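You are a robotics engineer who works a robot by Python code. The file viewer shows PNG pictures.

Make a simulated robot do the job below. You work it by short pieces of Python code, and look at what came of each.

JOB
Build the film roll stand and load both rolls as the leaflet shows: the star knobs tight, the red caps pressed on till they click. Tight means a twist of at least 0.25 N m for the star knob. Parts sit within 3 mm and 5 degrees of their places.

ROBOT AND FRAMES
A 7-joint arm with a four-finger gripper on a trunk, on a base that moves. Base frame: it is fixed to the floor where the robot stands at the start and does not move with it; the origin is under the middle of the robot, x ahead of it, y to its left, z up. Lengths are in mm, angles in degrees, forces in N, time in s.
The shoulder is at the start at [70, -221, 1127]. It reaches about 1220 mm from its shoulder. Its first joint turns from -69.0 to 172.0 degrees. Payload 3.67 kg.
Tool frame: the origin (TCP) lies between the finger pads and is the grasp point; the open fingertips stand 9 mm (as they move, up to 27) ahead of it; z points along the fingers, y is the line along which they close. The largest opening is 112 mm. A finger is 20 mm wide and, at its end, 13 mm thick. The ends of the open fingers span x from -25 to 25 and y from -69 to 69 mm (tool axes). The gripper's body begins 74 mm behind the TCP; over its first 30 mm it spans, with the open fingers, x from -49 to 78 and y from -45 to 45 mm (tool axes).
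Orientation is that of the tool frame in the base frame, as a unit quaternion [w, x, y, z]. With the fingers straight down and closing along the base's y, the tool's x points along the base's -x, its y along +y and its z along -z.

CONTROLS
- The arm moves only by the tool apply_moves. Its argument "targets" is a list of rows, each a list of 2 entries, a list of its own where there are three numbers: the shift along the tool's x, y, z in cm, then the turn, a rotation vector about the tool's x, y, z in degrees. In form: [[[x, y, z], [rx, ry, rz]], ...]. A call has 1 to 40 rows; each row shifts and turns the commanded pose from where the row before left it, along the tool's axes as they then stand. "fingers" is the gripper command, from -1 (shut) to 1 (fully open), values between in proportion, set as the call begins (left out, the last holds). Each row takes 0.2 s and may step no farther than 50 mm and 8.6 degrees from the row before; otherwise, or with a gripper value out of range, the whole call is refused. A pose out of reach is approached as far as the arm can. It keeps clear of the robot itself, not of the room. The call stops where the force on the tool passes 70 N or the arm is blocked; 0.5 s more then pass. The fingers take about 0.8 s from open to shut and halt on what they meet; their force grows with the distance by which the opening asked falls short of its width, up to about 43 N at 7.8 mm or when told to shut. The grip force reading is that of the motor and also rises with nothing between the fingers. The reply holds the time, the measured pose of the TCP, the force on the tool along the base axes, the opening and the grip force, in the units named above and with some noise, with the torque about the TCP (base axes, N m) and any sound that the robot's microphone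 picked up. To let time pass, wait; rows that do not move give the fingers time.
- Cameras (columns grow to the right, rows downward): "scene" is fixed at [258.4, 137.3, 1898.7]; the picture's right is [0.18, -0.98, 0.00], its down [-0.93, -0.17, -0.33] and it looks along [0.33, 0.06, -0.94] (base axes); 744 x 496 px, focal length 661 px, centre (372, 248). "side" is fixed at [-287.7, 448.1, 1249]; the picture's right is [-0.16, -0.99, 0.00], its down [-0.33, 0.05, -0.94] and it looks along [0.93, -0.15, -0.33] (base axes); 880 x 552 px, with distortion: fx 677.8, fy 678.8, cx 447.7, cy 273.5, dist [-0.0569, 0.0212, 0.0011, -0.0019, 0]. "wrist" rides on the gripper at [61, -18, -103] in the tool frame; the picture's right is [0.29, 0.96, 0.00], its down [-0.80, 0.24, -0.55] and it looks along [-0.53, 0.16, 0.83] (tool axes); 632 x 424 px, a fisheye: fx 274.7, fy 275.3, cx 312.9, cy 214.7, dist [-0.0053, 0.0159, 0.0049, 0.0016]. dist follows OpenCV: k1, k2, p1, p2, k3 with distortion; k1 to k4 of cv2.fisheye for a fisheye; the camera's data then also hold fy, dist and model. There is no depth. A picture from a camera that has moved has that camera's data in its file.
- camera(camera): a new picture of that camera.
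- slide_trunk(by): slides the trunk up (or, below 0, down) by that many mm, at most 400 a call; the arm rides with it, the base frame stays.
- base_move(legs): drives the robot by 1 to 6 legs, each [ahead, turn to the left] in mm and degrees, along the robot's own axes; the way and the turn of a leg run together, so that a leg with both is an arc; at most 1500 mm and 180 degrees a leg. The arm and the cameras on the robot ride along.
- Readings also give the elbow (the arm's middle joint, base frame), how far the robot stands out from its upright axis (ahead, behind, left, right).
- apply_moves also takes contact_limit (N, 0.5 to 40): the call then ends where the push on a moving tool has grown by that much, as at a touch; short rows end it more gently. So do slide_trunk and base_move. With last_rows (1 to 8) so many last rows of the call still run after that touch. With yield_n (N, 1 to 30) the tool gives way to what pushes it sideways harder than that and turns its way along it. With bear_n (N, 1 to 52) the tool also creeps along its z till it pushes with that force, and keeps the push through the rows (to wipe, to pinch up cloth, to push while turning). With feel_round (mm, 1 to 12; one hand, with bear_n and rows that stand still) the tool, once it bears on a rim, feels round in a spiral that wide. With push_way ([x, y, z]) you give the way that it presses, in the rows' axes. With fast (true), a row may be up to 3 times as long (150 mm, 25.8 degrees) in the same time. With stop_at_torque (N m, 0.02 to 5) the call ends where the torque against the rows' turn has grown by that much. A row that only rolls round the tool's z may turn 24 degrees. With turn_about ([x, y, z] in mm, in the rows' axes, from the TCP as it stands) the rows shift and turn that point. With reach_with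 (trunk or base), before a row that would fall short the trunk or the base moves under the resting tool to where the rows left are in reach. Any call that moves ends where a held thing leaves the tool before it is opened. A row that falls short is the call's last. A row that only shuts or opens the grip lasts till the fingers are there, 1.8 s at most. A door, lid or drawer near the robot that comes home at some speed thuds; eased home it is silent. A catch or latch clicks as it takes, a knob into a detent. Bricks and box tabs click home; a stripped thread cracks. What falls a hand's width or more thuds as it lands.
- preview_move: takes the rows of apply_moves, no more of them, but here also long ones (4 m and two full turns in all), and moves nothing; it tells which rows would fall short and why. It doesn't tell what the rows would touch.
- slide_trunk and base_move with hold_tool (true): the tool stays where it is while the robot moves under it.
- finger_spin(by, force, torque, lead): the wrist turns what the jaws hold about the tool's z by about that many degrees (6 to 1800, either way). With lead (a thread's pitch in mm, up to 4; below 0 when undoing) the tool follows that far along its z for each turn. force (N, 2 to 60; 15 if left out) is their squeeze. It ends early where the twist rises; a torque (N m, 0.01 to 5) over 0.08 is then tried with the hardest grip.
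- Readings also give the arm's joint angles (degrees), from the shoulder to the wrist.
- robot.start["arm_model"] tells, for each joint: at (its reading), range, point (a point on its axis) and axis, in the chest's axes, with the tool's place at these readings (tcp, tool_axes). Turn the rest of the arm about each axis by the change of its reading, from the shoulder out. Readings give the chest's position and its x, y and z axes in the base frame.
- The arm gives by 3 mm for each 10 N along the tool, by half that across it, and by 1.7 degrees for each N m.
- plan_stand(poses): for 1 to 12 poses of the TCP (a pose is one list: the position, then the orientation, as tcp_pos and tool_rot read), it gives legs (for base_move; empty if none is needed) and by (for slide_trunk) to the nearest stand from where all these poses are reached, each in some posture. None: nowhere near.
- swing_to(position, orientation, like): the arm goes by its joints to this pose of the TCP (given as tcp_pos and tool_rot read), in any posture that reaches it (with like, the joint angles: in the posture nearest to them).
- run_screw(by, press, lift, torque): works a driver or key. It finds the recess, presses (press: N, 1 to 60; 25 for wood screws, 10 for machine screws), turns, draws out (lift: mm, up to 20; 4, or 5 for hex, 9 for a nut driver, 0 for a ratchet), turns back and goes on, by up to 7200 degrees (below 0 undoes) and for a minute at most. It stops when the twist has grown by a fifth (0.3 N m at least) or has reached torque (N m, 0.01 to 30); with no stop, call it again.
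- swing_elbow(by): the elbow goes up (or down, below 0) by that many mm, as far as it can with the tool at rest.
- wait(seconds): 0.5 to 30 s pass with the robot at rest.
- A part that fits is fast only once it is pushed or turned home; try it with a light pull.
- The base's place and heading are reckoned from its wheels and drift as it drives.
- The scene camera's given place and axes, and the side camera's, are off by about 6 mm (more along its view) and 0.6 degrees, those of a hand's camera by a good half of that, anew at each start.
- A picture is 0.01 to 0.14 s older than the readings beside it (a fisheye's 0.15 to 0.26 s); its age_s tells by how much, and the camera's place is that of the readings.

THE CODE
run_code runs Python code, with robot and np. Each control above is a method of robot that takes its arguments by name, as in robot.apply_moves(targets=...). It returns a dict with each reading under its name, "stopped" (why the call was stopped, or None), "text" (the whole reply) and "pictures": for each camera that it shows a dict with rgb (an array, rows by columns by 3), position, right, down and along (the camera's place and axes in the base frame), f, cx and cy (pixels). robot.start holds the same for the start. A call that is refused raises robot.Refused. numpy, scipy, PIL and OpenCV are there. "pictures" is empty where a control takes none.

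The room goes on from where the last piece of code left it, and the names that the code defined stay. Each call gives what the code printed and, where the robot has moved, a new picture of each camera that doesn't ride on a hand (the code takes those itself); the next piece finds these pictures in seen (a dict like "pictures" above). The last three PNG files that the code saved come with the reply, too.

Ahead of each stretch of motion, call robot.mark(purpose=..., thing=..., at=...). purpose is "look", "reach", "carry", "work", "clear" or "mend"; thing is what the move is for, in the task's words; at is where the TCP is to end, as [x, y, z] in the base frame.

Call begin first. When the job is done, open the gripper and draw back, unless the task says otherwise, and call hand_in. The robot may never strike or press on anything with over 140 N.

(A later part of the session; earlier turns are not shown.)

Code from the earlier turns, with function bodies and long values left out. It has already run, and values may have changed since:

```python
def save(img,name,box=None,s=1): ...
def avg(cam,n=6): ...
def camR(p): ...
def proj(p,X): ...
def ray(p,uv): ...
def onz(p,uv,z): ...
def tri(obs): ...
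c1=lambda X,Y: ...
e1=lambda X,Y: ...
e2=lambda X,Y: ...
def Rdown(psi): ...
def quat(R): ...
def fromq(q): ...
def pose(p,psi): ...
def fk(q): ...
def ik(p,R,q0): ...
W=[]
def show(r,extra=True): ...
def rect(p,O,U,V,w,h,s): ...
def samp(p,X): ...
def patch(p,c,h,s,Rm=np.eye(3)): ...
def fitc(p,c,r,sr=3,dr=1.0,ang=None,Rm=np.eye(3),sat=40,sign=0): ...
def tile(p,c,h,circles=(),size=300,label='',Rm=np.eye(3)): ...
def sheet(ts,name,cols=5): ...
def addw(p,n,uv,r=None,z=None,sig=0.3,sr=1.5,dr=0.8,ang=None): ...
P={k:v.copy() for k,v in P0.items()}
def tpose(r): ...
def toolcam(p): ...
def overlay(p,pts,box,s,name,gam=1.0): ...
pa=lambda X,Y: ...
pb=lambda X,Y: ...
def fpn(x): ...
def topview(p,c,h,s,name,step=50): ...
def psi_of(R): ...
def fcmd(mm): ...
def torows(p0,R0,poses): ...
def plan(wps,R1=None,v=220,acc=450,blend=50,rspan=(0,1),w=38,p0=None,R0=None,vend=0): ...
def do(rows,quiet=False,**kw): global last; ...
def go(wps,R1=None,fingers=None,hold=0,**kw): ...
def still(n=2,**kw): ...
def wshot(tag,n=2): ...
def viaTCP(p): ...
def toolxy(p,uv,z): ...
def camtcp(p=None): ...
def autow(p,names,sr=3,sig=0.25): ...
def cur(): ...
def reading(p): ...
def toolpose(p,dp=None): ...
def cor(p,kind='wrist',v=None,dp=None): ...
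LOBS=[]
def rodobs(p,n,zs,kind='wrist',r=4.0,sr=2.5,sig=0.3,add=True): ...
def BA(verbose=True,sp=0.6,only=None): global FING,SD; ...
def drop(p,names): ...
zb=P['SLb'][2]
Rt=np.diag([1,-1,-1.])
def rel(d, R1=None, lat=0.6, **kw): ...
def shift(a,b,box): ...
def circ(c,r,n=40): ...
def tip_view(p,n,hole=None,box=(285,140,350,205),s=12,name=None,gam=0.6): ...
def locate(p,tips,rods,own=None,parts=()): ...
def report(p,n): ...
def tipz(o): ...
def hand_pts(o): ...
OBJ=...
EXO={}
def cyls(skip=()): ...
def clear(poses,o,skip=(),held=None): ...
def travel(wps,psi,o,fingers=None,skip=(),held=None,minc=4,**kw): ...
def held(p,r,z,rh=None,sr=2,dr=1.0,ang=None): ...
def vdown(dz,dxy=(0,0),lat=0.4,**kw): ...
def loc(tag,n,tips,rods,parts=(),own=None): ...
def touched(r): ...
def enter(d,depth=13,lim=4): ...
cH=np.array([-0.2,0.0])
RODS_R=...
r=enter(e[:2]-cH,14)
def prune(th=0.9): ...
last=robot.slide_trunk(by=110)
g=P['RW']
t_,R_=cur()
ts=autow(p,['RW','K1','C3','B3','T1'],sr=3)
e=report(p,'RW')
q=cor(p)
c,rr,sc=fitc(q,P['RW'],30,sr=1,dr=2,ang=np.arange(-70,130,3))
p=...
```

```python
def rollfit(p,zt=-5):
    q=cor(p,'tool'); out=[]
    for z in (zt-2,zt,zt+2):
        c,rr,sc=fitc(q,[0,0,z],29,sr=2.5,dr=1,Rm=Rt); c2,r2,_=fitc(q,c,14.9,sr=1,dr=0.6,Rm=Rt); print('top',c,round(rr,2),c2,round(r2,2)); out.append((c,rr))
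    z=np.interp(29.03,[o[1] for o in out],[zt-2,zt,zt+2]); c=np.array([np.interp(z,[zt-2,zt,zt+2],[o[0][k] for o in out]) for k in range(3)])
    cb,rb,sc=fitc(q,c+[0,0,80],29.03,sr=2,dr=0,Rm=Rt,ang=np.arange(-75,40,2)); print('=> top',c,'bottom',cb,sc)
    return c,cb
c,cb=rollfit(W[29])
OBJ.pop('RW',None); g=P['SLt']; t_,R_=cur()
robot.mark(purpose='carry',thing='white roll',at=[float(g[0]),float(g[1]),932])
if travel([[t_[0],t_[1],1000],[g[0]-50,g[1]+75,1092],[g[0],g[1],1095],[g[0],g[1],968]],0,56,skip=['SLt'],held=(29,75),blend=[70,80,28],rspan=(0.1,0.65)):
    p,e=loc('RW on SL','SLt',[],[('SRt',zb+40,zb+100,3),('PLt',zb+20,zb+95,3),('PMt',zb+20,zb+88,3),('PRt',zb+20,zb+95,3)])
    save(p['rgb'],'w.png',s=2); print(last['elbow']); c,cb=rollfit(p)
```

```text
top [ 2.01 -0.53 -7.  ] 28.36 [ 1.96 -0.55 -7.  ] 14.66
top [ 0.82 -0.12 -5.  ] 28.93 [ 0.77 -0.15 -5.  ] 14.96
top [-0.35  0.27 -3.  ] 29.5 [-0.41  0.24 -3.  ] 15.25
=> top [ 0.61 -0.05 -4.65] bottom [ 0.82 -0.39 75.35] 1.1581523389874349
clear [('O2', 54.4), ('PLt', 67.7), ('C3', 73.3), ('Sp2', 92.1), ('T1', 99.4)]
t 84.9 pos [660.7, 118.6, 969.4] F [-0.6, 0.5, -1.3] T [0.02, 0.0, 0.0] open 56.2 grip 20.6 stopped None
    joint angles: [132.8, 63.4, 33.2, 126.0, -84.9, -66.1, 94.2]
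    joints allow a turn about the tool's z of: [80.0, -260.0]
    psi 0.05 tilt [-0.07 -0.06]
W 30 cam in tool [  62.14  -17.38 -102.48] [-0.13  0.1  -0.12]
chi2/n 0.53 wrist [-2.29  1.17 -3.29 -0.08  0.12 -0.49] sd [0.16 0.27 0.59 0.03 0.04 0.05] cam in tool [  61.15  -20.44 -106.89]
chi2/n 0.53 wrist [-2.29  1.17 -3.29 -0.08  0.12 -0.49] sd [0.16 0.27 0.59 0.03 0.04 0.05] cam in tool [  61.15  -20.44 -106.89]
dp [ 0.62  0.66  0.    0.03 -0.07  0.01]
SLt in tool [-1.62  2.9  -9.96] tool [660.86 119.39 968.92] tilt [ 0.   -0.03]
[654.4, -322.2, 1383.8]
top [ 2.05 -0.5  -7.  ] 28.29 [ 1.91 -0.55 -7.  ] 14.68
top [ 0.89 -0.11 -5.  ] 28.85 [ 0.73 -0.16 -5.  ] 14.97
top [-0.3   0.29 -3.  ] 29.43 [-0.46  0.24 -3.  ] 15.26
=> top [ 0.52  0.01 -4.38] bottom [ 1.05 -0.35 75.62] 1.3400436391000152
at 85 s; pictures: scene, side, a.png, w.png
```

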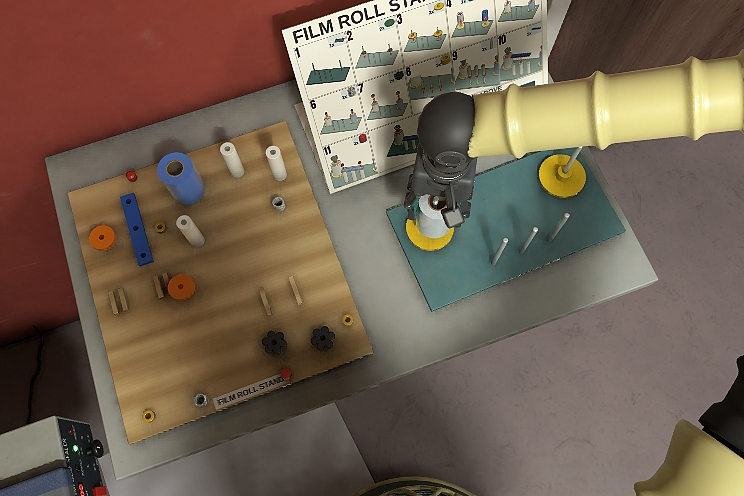

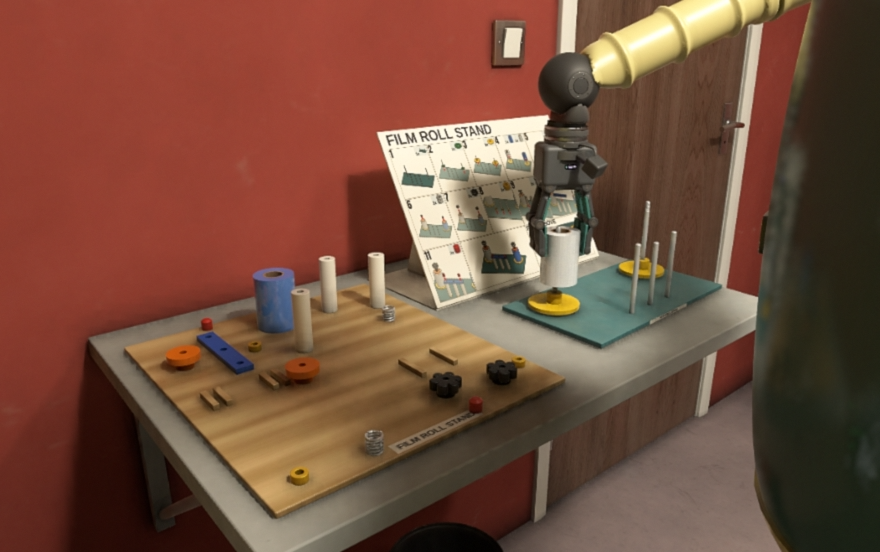

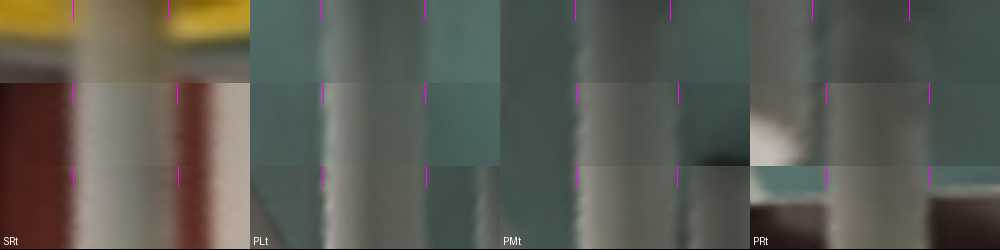

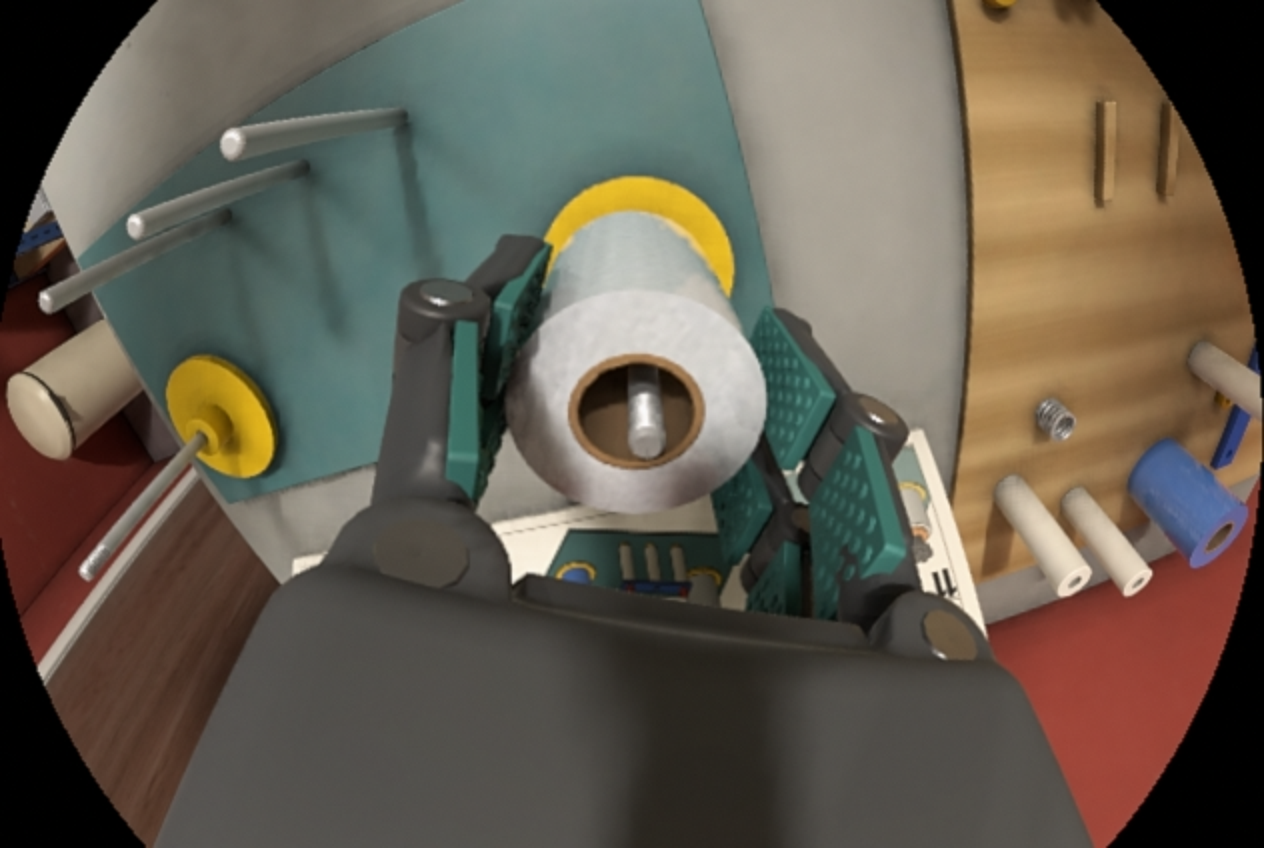

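```python
p=W[30]
ts=autow(p,['SLt','PLt','PMt','PRt','T2','T3'],sr=2); BA(False,sp=1.0); e=report(p,'SLt')
def flange(p,n,ang):
    q=cor(p); t_,R_=toolpose(p); c,rr,sc=fitc(q,[P[n][0],P[n][1],852],40,sr=1.5,dr=0,ang=ang); print('flange off rod (tool)',R_.T@(c-P[n]),sc)
flange(p,'SLt',np.arange(110,260,3))
cR=np.array([0.8,-0.2]); d=e[:2]-cR
rel([d[0],d[1],17],v=50,acc=200,lat=0.9)
p,e=loc('RW at hub','SLt',['SLt','PLt','PMt'],[('SRt',zb+40,zb+100,3),('PLt',zb+20,zb+95,3),('PMt',zb+20,zb+88,3),('PRt',zb+35,zb+95,3)],['T3'])
flange(p,'SLt',np.arange(110,260,3))
save(p['rgb'],'w.png',(160,60,480,320),3)
```

```text
chi2/n 0.54 wrist [-2.29  1.18 -3.3  -0.09  0.12 -0.49] sd [0.16 0.27 0.59 0.03 0.04 0.05] cam in tool [  61.14  -20.44 -106.9 ]
SLt in tool [ -1.75   2.87 -12.23] tool [660.74 119.42 967.24] tilt [0.04 0.01]
flange off rod (tool) [ -0.46   0.56 127.47] 1.7789811310214823
t 85.8 pos [664.5, 122.1, 951.3] F [-0.6, 0.4, -0.8] T [0.0, 0.02, 0.0] open 56.2 grip 20.4 stopped None
    joint angles: [130.9, 62.4, 32.7, 125.2, -85.9, -64.1, 94.5]
    joints allow a turn about the tool's z of: [80.0, -260.0]
    psi 0.13 tilt [-0.16 -0.15]
W 31 cam in tool [  61.84  -16.98 -102.54] [-0.08 -0.08  0.03]
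chi2/n 0.62 wrist [-2.32  1.17 -3.28 -0.08  0.11 -0.49] sd [0.16 0.27 0.59 0.03 0.04 0.05] cam in tool [  61.14  -20.47 -106.87]
chi2/n 0.6 wrist [-2.32  1.16 -3.28 -0.08  0.11 -0.49] sd [0.16 0.27 0.59 0.03 0.04 0.05] cam in tool [  61.14  -20.47 -106.87]
dp [-1.41 -1.26  2.24  0.05  0.01 -0.13]
SLt in tool [  0.11   1.02 -25.85] tool [662.59 121.3  953.01] tilt [-0.17 -0.1 ]
flange off rod (tool) [ -1.07   0.84 126.85] 1.7055764760919778
at 86 s; pictures: scene, side, a.png, w.png
```

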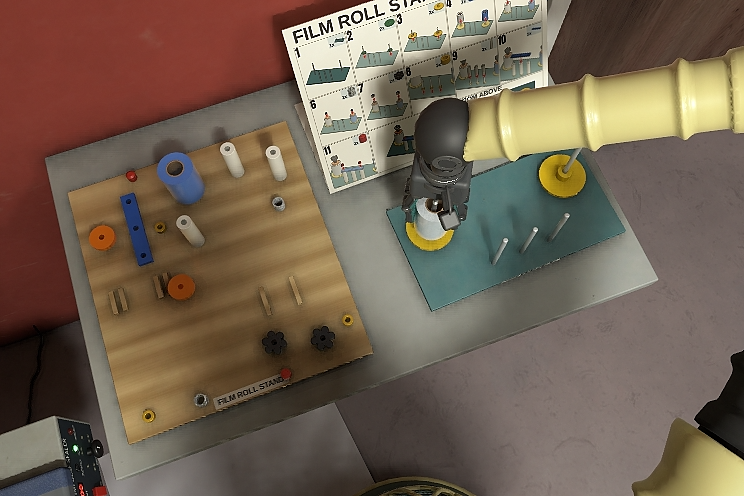

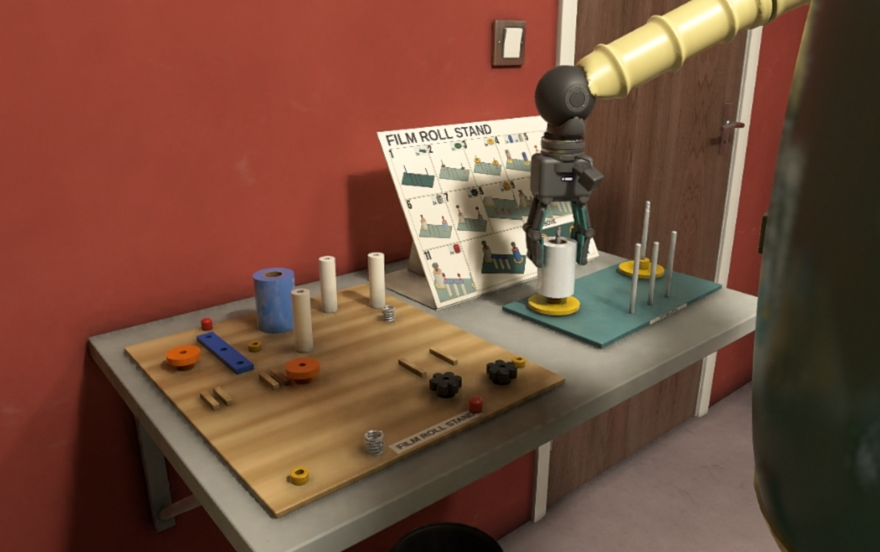

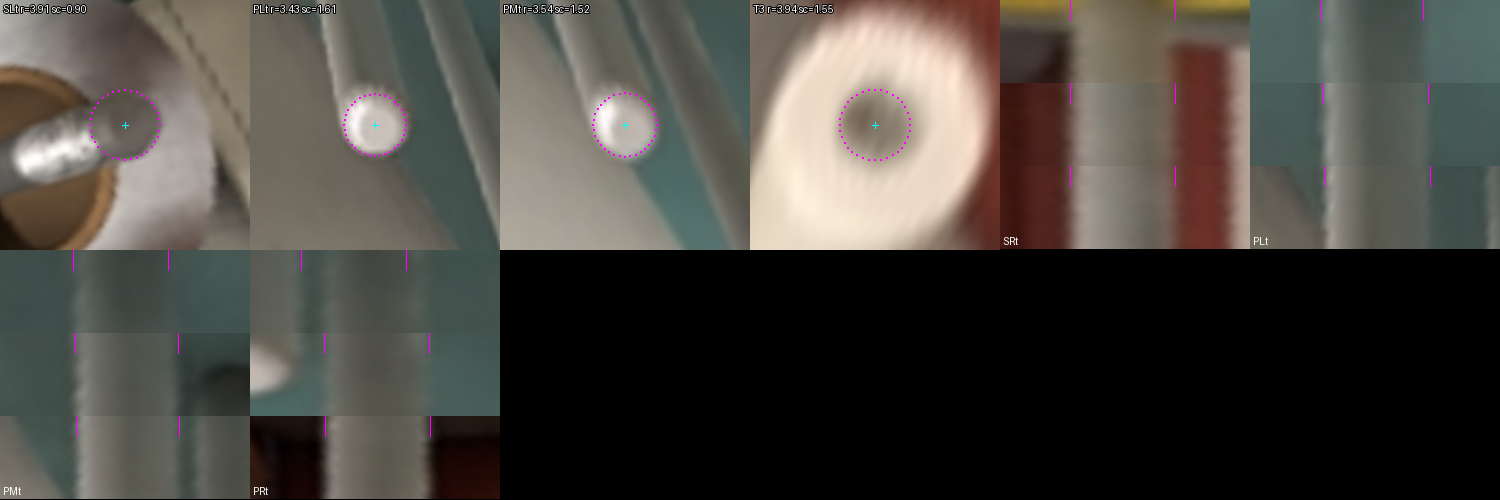

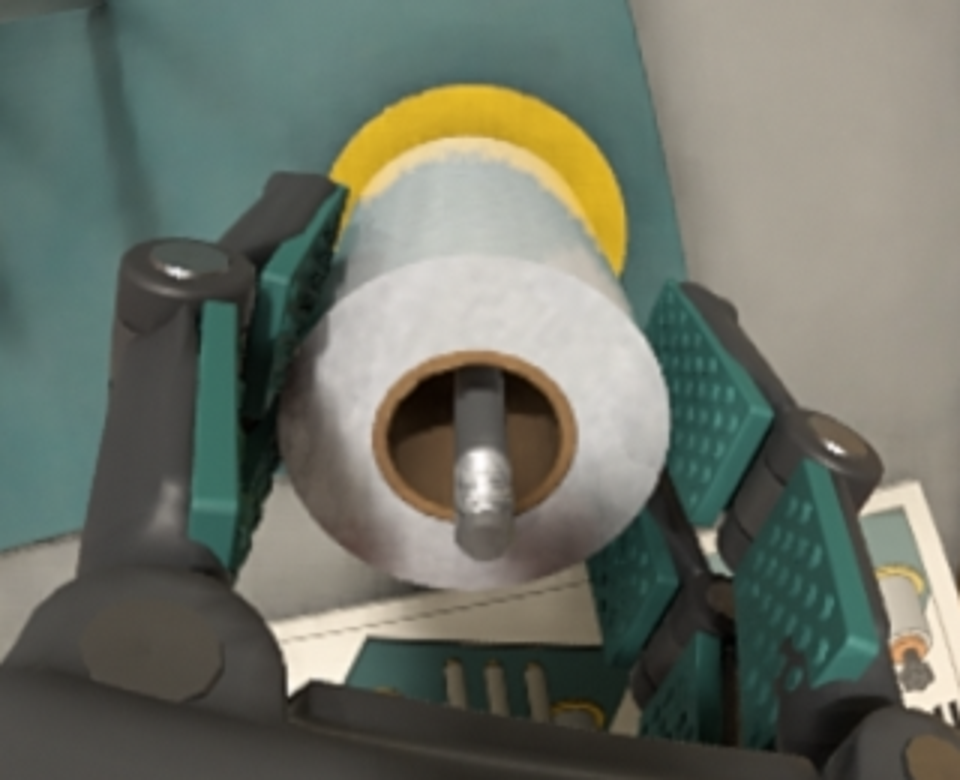

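```python
drop(W[31],['SLt'])
d=[-0.9,1.5]
rows=[[[d[0]*0.07,d[1]*0.07,0.1],[0,0,0]],[[d[0]*0.03,d[1]*0.03,0.15],[0,0,0]]]+[[[0,0,0.15],[0,0,0]]]*2+[[[0,0,0.35],[0,0,0]]]*3+[[[0,0,0.2],[0,0,0]]]*4
r=do(rows,contact_limit=5); print(cur()[0])
p=wshot('RW down'); save(p['rgb'],'w.png',(160,60,480,320),3)
d_=avg('side',3); save(d_['rgb'],'d.png',(500,200,620,330),8)
```

```text
t 88.3 pos [663.3, 122.7, 934.0] F [-0.2, 0.1, -2.3] T [-0.04, -0.01, -0.03] open 56.2 grip 20.2 stopped stopped in row 10: the force on the tool changed by as much as was asked; the commanded pose now lies on the row's line, as far along as the tool got
    joint angles: [129.4, 61.5, 32.0, 124.8, -87.1, -62.1, 95.1]
    joints allow a turn about the tool's z of: [200.0, -260.0]
    stopped in row 10: the force on the tool changed by as much as was asked; the commanded pose now lies on the row's line, as far along as the tool got
    psi 0.1 tilt [-0.07 -0.06]
[664.21 122.89 933.42]
W 32 cam in tool [  59.34  -17.38 -102.28] [-0.12  0.09 -0.02]
at 88 s; pictures: scene, side, w.png, d.png
```

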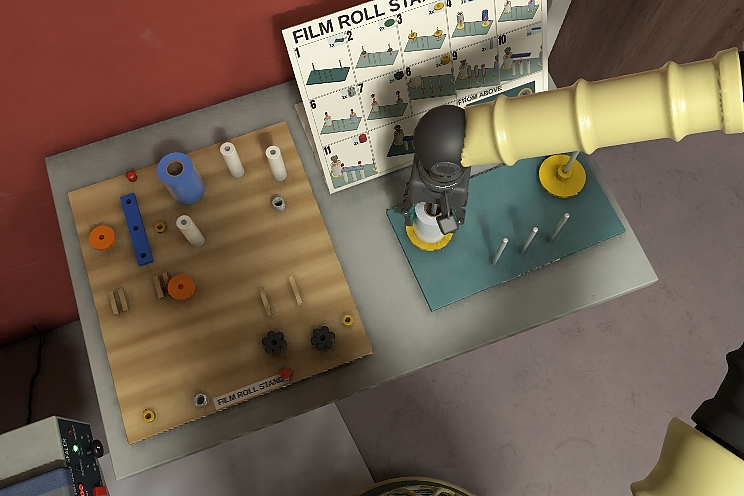

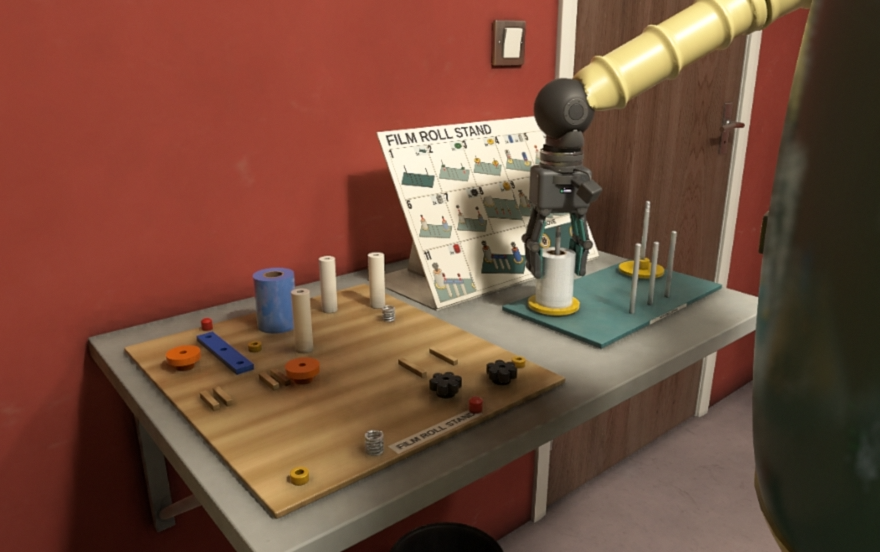

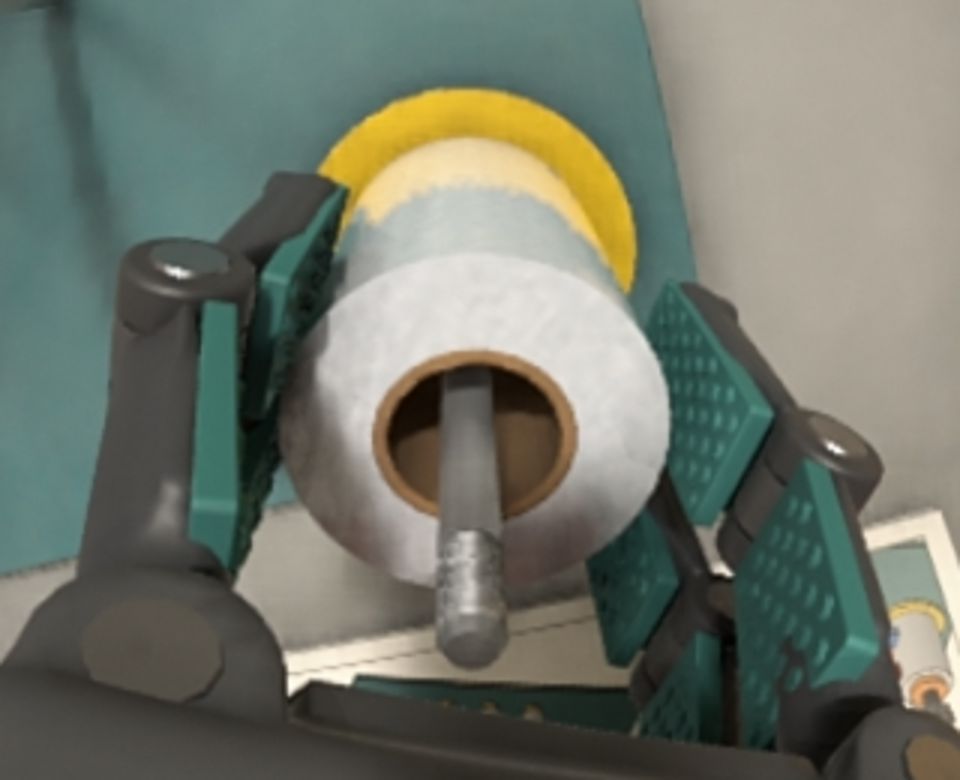

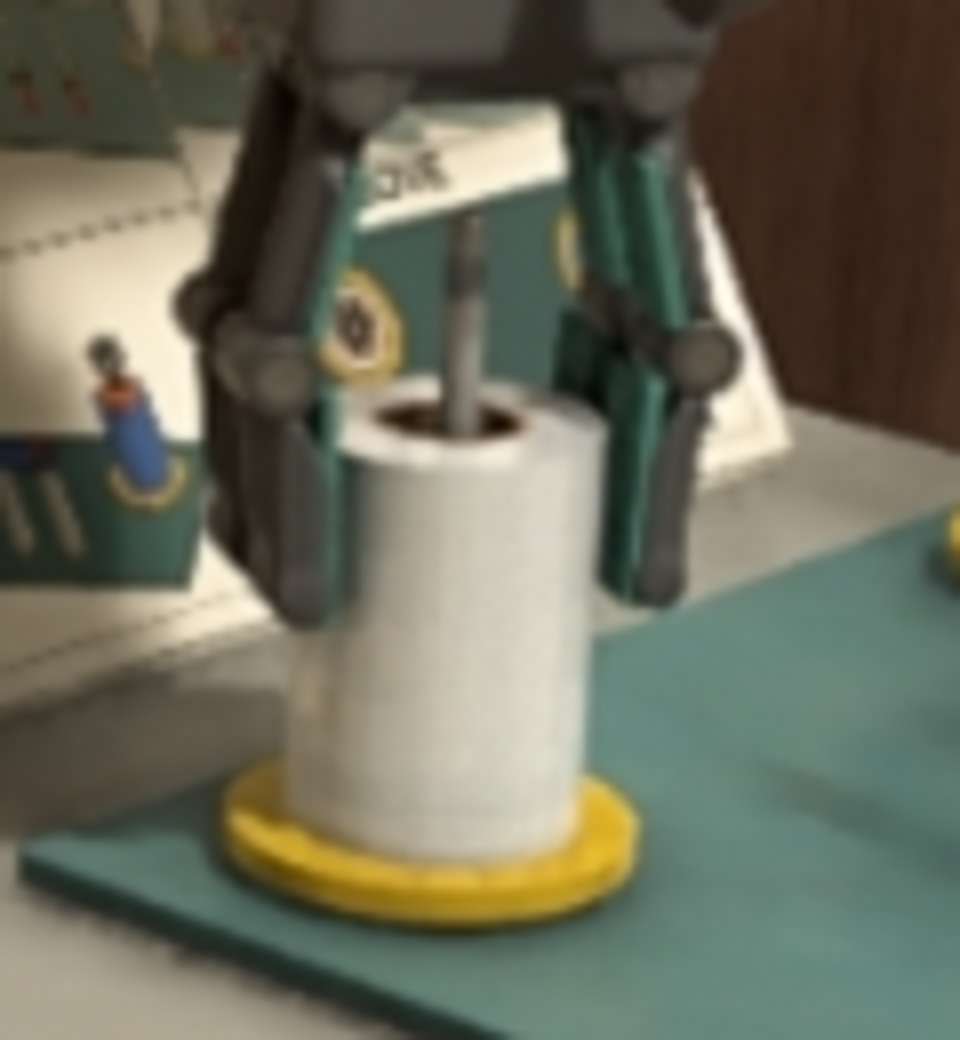

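```python
robot.mark(purpose='clear',thing='white roll',at=[663,122,1020])
still(1,fingers=fcmd(74))
EXO['rollL']=(P['SLt'][:2].copy(),29,938)
g=P['RB']; t_,R_=cur()
robot.mark(purpose='reach',thing='blue roll',at=[float(g[0]),float(g[1]),921])
if travel([[t_[0],t_[1],1040],[g[0],g[1],1040],[g[0],g[1],975]],30,74,blend=[35,40],rspan=(0.25,0.8),skip=['rollL']):
    p=wshot('over RB'); save(p['rgb'],'w.png',s=2); print(last['elbow'],last['chest position'])
    ts=autow(p,['RB','T1','T2','C1','B2','B1','O1'],sr=3)
    BA(only=1,sp=1.0); e=report(p,'RB'); sheet(ts,'a.png',7)
```

```text
t 88.9 pos [663.6, 124.7, 932.8] F [-0.1, 0.1, 0.3] T [0.0, -0.02, -0.01] open 74.0 grip 0.0 stopped None
    mean force: [0.16, -0.08, -0.59]
    joint angles: [129.3, 61.5, 32.0, 124.8, -87.2, -62.0, 95.2]
    joints allow a turn about the tool's z of: [200.0, -260.0]
    psi 0.0 tilt [-0.14 -0.03]
clear [('RB', 29.1), ('SLt', 30.4), ('T2', 36.8), ('PLt', 52.7), ('T1', 69.7)]
t 92.7 pos [667.1, 544.7, 976.3] F [-0.5, -0.3, 0.4] T [0.0, -0.04, -0.02] open 74.0 grip 0.0 stopped None
    joint angles: [108.9, 18.8, 54.5, 80.4, -65.5, -65.8, 62.7]
    joints allow a turn about the tool's z of: [160.0, -230.0]
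    psi 29.7 tilt [0.12 0.22]
W 33 cam in tool [  60.87  -18.97 -101.55] [-0.06 -0.14  0.08]
[652.6, 100.7, 1378.9] [0.9, 0.1, 1236.4]
chi2/n 0.59 wrist [-2.3   1.16 -3.3  -0.08  0.12 -0.48] sd [0.16 0.27 0.59 0.03 0.04 0.04] cam in tool [  61.16  -20.46 -106.89]
wrist SR released [-1.64  0.51  0.    0.   -0.02 -0.02] [] []
RB in tool [ 2.31  2.26 49.58] tool [667.22 544.19 975.64] tilt [0.13 0.3 ]
at 93 s; pictures: scene, side, w.png, a.png
```

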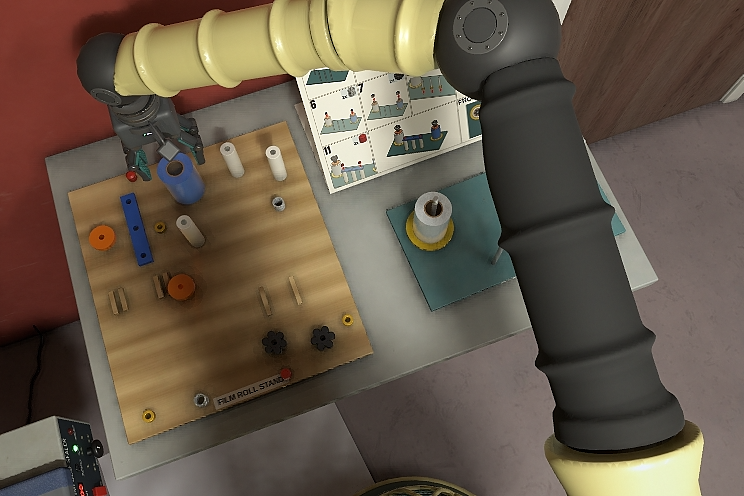

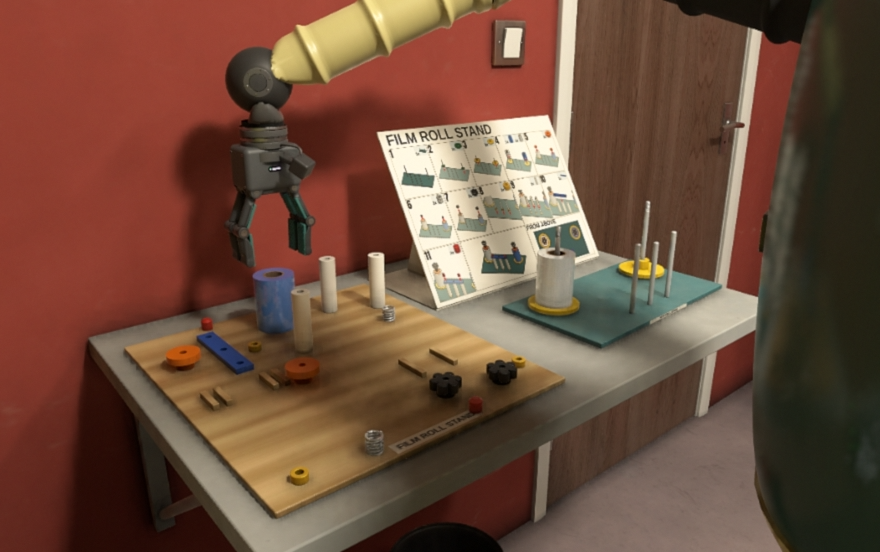

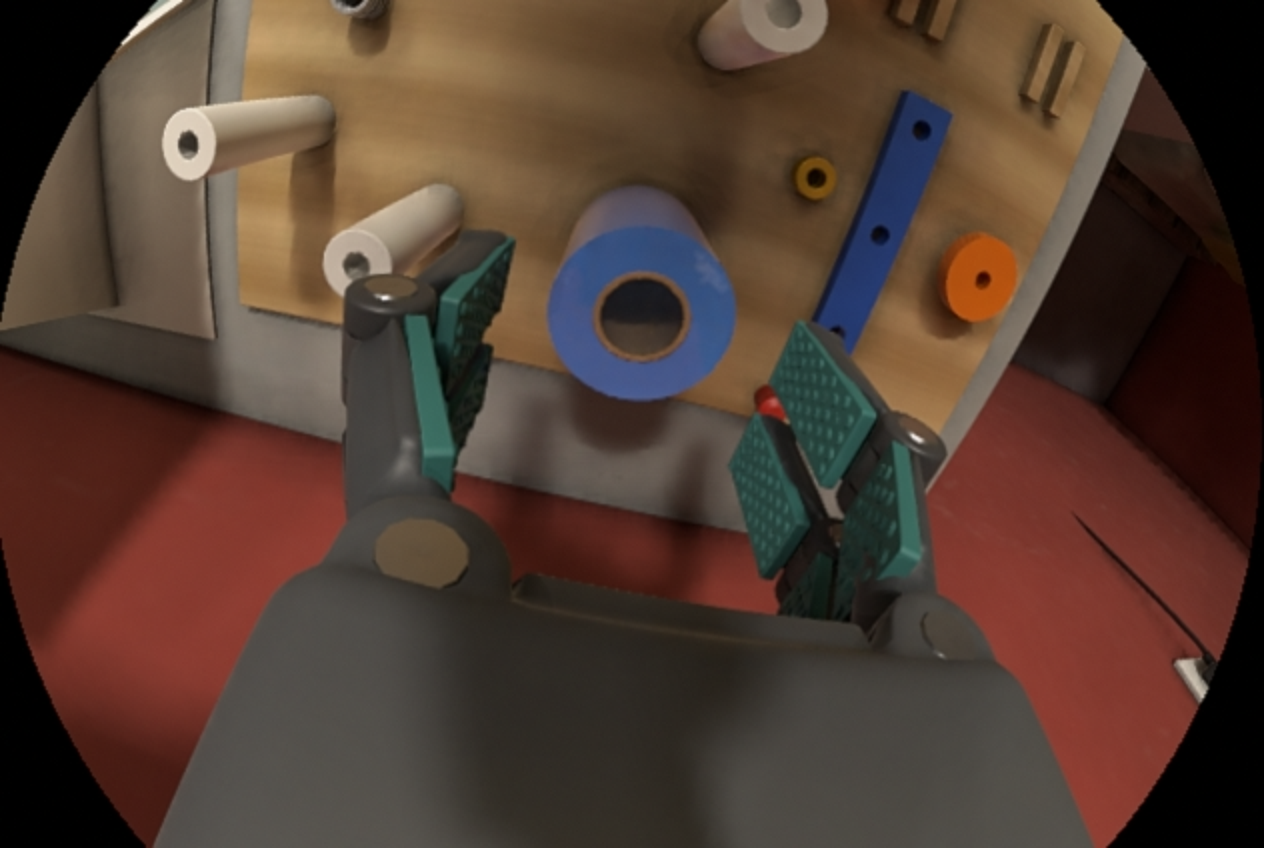

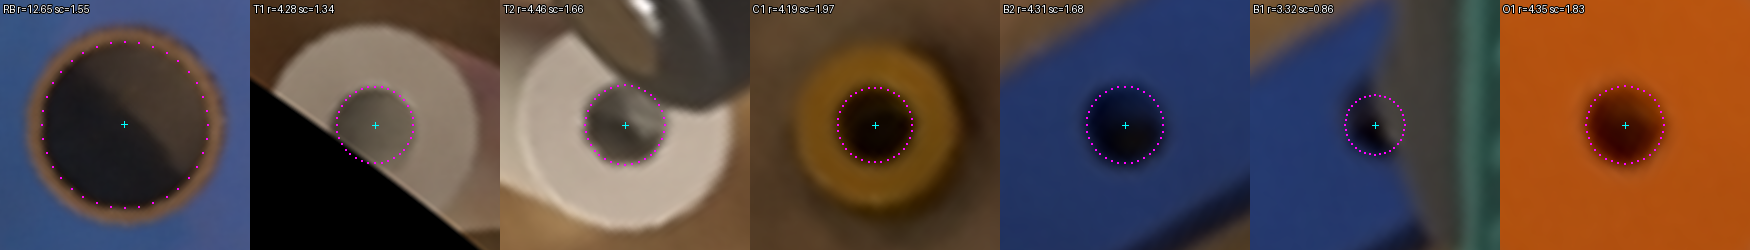

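```python
drop(p,['B1']); autow(p,['T3','B3'])
rel([e[0],e[1],e[2]+5],v=110,acc=250,lat=0.45)
still(2,fingers=fcmd(52))
p=wshot('RB gripped'); c,cb=rollfit(p)
if 55<last['opening']<58 and np.hypot(c[0],c[1])<2.5:
    OBJ.pop('RB',None); g=P['SRt']; t_,R_=cur()
    robot.mark(purpose='carry',thing='blue roll',at=[float(g[0]),float(g[1]),933])
    if travel([[t_[0],t_[1],1065],[665,230,1095],[g[0],g[1],1100],[g[0],g[1],968]],25,56,skip=['SRt'],held=(29,75),blend=[50,120,30]):
        p,e=loc('RB on SR','SRt',['PLt','PMt','PRt'],[('SLt',zb+100,zb+110,2),('PLt',zb+20,zb+90,3),('PMt',zb+20,zb+70,3),('PRt',zb+20,zb+85,3)])
        save(p['rgb'],'w.png',s=2); print(last['elbow']); c,cb=rollfit(p)
```

```text
t 94.1 pos [663.6, 546.8, 923.2] F [0.6, 0.6, -0.3] T [0.01, 0.0, -0.01] open 74.0 grip 0.0 stopped None
    joint angles: [106.0, 17.8, 52.8, 80.0, -67.1, -62.3, 63.5]
    joints allow a turn about the tool's z of: [160.0, -240.0]
    psi 29.65 tilt [0.12 0.25]
t 95.3 pos [663.2, 545.7, 922.1] F [-0.8, -0.2, 0.6] T [-0.02, 0.01, -0.01] open 55.5 grip 16.3 stopped None
    mean force: [0.2, 0.12, 0.14]
    joint angles: [105.9, 17.8, 52.8, 79.9, -67.0, -62.3, 63.5]
    joints allow a turn about the tool's z of: [160.0, -240.0]
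    psi 29.69 tilt [0.12 0.31]
W 34 cam in tool [  61.28  -19.08 -102.56] [ 0.1  -0.05  0.07]
top [ 0.81 -0.38 -7.  ] 28.18 [ 0.79 -0.34 -7.  ] 14.63
top [-0.39  0.02 -5.  ] 28.75 [-0.41  0.07 -5.  ] 14.92
top [-1.59  0.44 -3.  ] 29.31 [-1.61  0.47 -3.  ] 15.22
=> top [-0.99  0.23 -4.  ] bottom [-0.49  0.17 76.  ] 1.1159976208701394
clear [('T2', 32.2), ('SLt', 43.6), ('C1', 44.9), ('T1', 57.1), ('B1', 58.7)]
t 100.5 pos [799.2, -85.1, 970.9] F [-0.1, -0.9, -1.0] T [0.0, 0.02, -0.03] open 55.5 grip 16.9 stopped None
    joint angles: [145.1, 95.1, 33.0, 115.2, -94.9, -90.0, 38.7]
    joints allow a turn about the tool's z of: [130.0, -210.0]
    psi 25.39 tilt [ 0.07 -0.03]
W 35 cam in tool [  60.21  -19.27 -102.71] [-0.06 -0.13 -0.07]
chi2/n 0.68 wrist [-2.33  1.14 -3.3  -0.07  0.11 -0.48] sd [0.16 0.27 0.59 0.03 0.04 0.04] cam in tool [  61.17  -20.49 -106.88]
chi2/n 0.68 wrist [-2.32  1.16 -3.3  -0.08  0.11 -0.48] sd [0.16 0.27 0.59 0.03 0.04 0.04] cam in tool [  61.15  -20.48 -106.89]
dp [ 0.18 -1.78  0.24 -0.    0.04  0.1 ]
SRt in tool [ 1.73  1.03 -8.46] tool [799.96 -87.41 970.66] tilt [ 0.02 -0.03]
[553.1, -498.8, 1199.1]
top [ 0.88 -0.28 -7.  ] 28.2 [ 0.79 -0.36 -7.  ] 14.65
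top [-0.34  0.12 -5.  ] 28.77 [-0.42  0.04 -5.  ] 14.94
top [-1.54  0.52 -3.  ] 29.33 [-2.47 -0.7  -3.  ] 14.03
=> top [-0.9   0.31 -4.06] bottom [-0.28  0.19 75.94] 1.2885560378259644
at 101 s; pictures: scene, side, a.png, w.png
```

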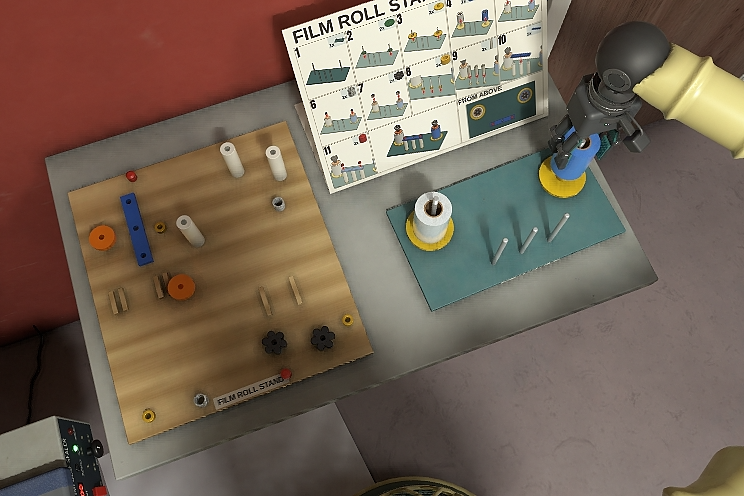

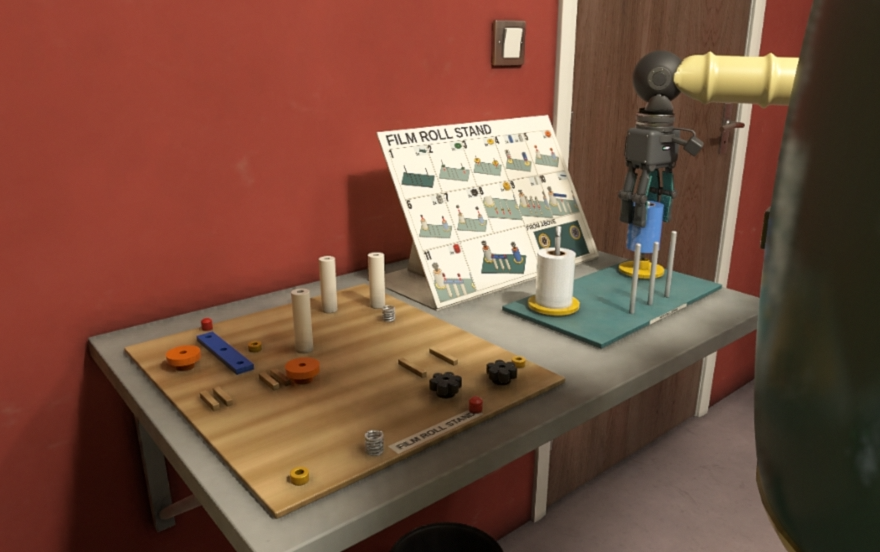

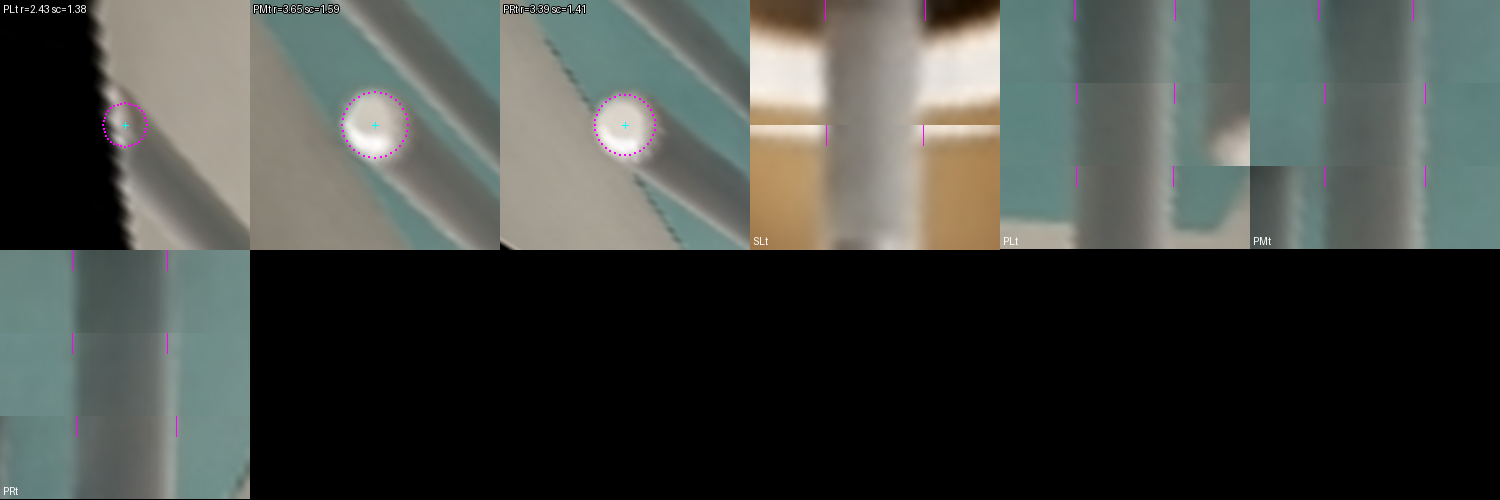

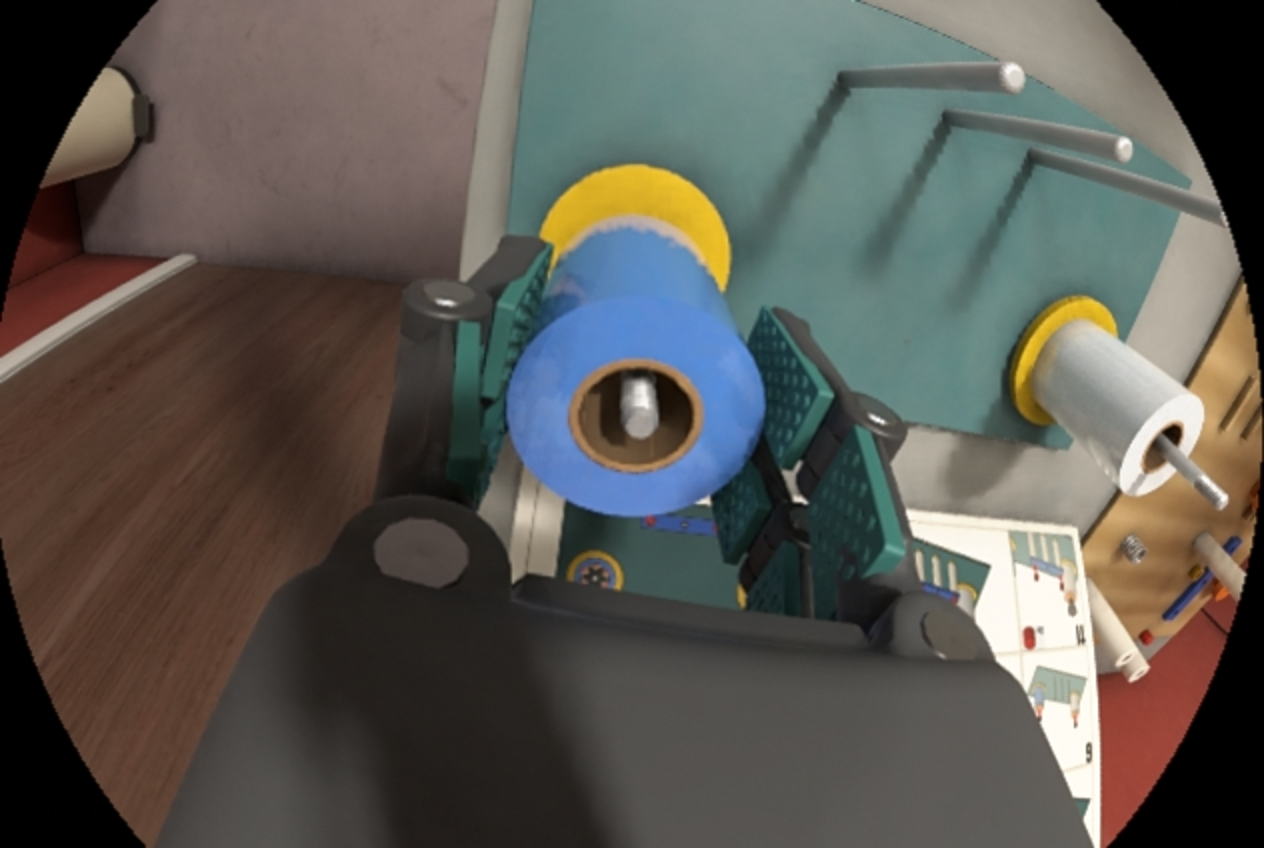

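```python
p=W[35]; drop(p,['PLt'])
ts=autow(p,['SRt'],sr=2); BA(False,sp=1.0); e=report(p,'SRt'); flange(p,'SRt',np.arange(130,285,3))
im0=tip_view(p,'SRt',None,box=(285,175,355,245),s=8)
cR=np.array([-0.7,0.2]); d=e[:2]-cR
rel([d[0],d[1],18],v=50,acc=200,lat=0.9)
p,e=loc('RB at hub','SRt',['PRt'],[('SRt',zb+102,zb+110,2),('PLt',zb+20,zb+70,3),('PMt',zb+20,zb+70,3),('PRt',zb+20,zb+85,3)],own='SRt')
flange(p,'SRt',np.arange(130,285,3))
sheet([im0,tip_view(p,'SRt',None,box=(285,185,355,255),s=8)],'w.png')
```

```text
chi2/n 0.58 wrist [-2.29  1.18 -3.3  -0.09  0.12 -0.47] sd [0.16 0.27 0.59 0.03 0.04 0.04] cam in tool [  61.15  -20.44 -106.9 ]
SRt in tool [ 1.52  0.41 -8.6 ] tool [799.61 -87.03 970.28] tilt [ 0.06 -0.12]
flange off rod (tool) [  0.18   0.69 126.87] 1.7631353799103142
t 102.0 pos [798.6, -85.9, 952.3] F [0.1, 0.3, -1.6] T [-0.02, 0.03, 0.02] open 55.5 grip 17.1 stopped None
    joint angles: [144.0, 95.2, 31.8, 115.0, -95.7, -87.9, 39.0]
    joints allow a turn about the tool's z of: [130.0, -210.0]
    psi 25.01 tilt [0.03 0.03]
W 36 cam in tool [  61.73  -17.27 -102.7 ] [ 0.02  0.07 -0.11]
chi2/n 0.58 wrist [-2.29  1.17 -3.3  -0.08  0.12 -0.46] sd [0.16 0.27 0.59 0.03 0.04 0.04] cam in tool [  61.16  -20.45 -106.9 ]
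chi2/n 0.58 wrist [-2.29  1.17 -3.3  -0.08  0.12 -0.46] sd [0.16 0.27 0.59 0.03 0.04 0.04] cam in tool [  61.16  -20.45 -106.9 ]
dp [-0.52 -0.89 -0.01 -0.   -0.01 -0.02]
SRt in tool [ -0.13  -0.7  -26.97] tool [797.69 -86.61 951.93] tilt [0.03 0.02]
flange off rod (tool) [  0.22   0.85 126.9 ] 1.6922515982170339
at 102 s; pictures: scene, side, a.png, w.png
```

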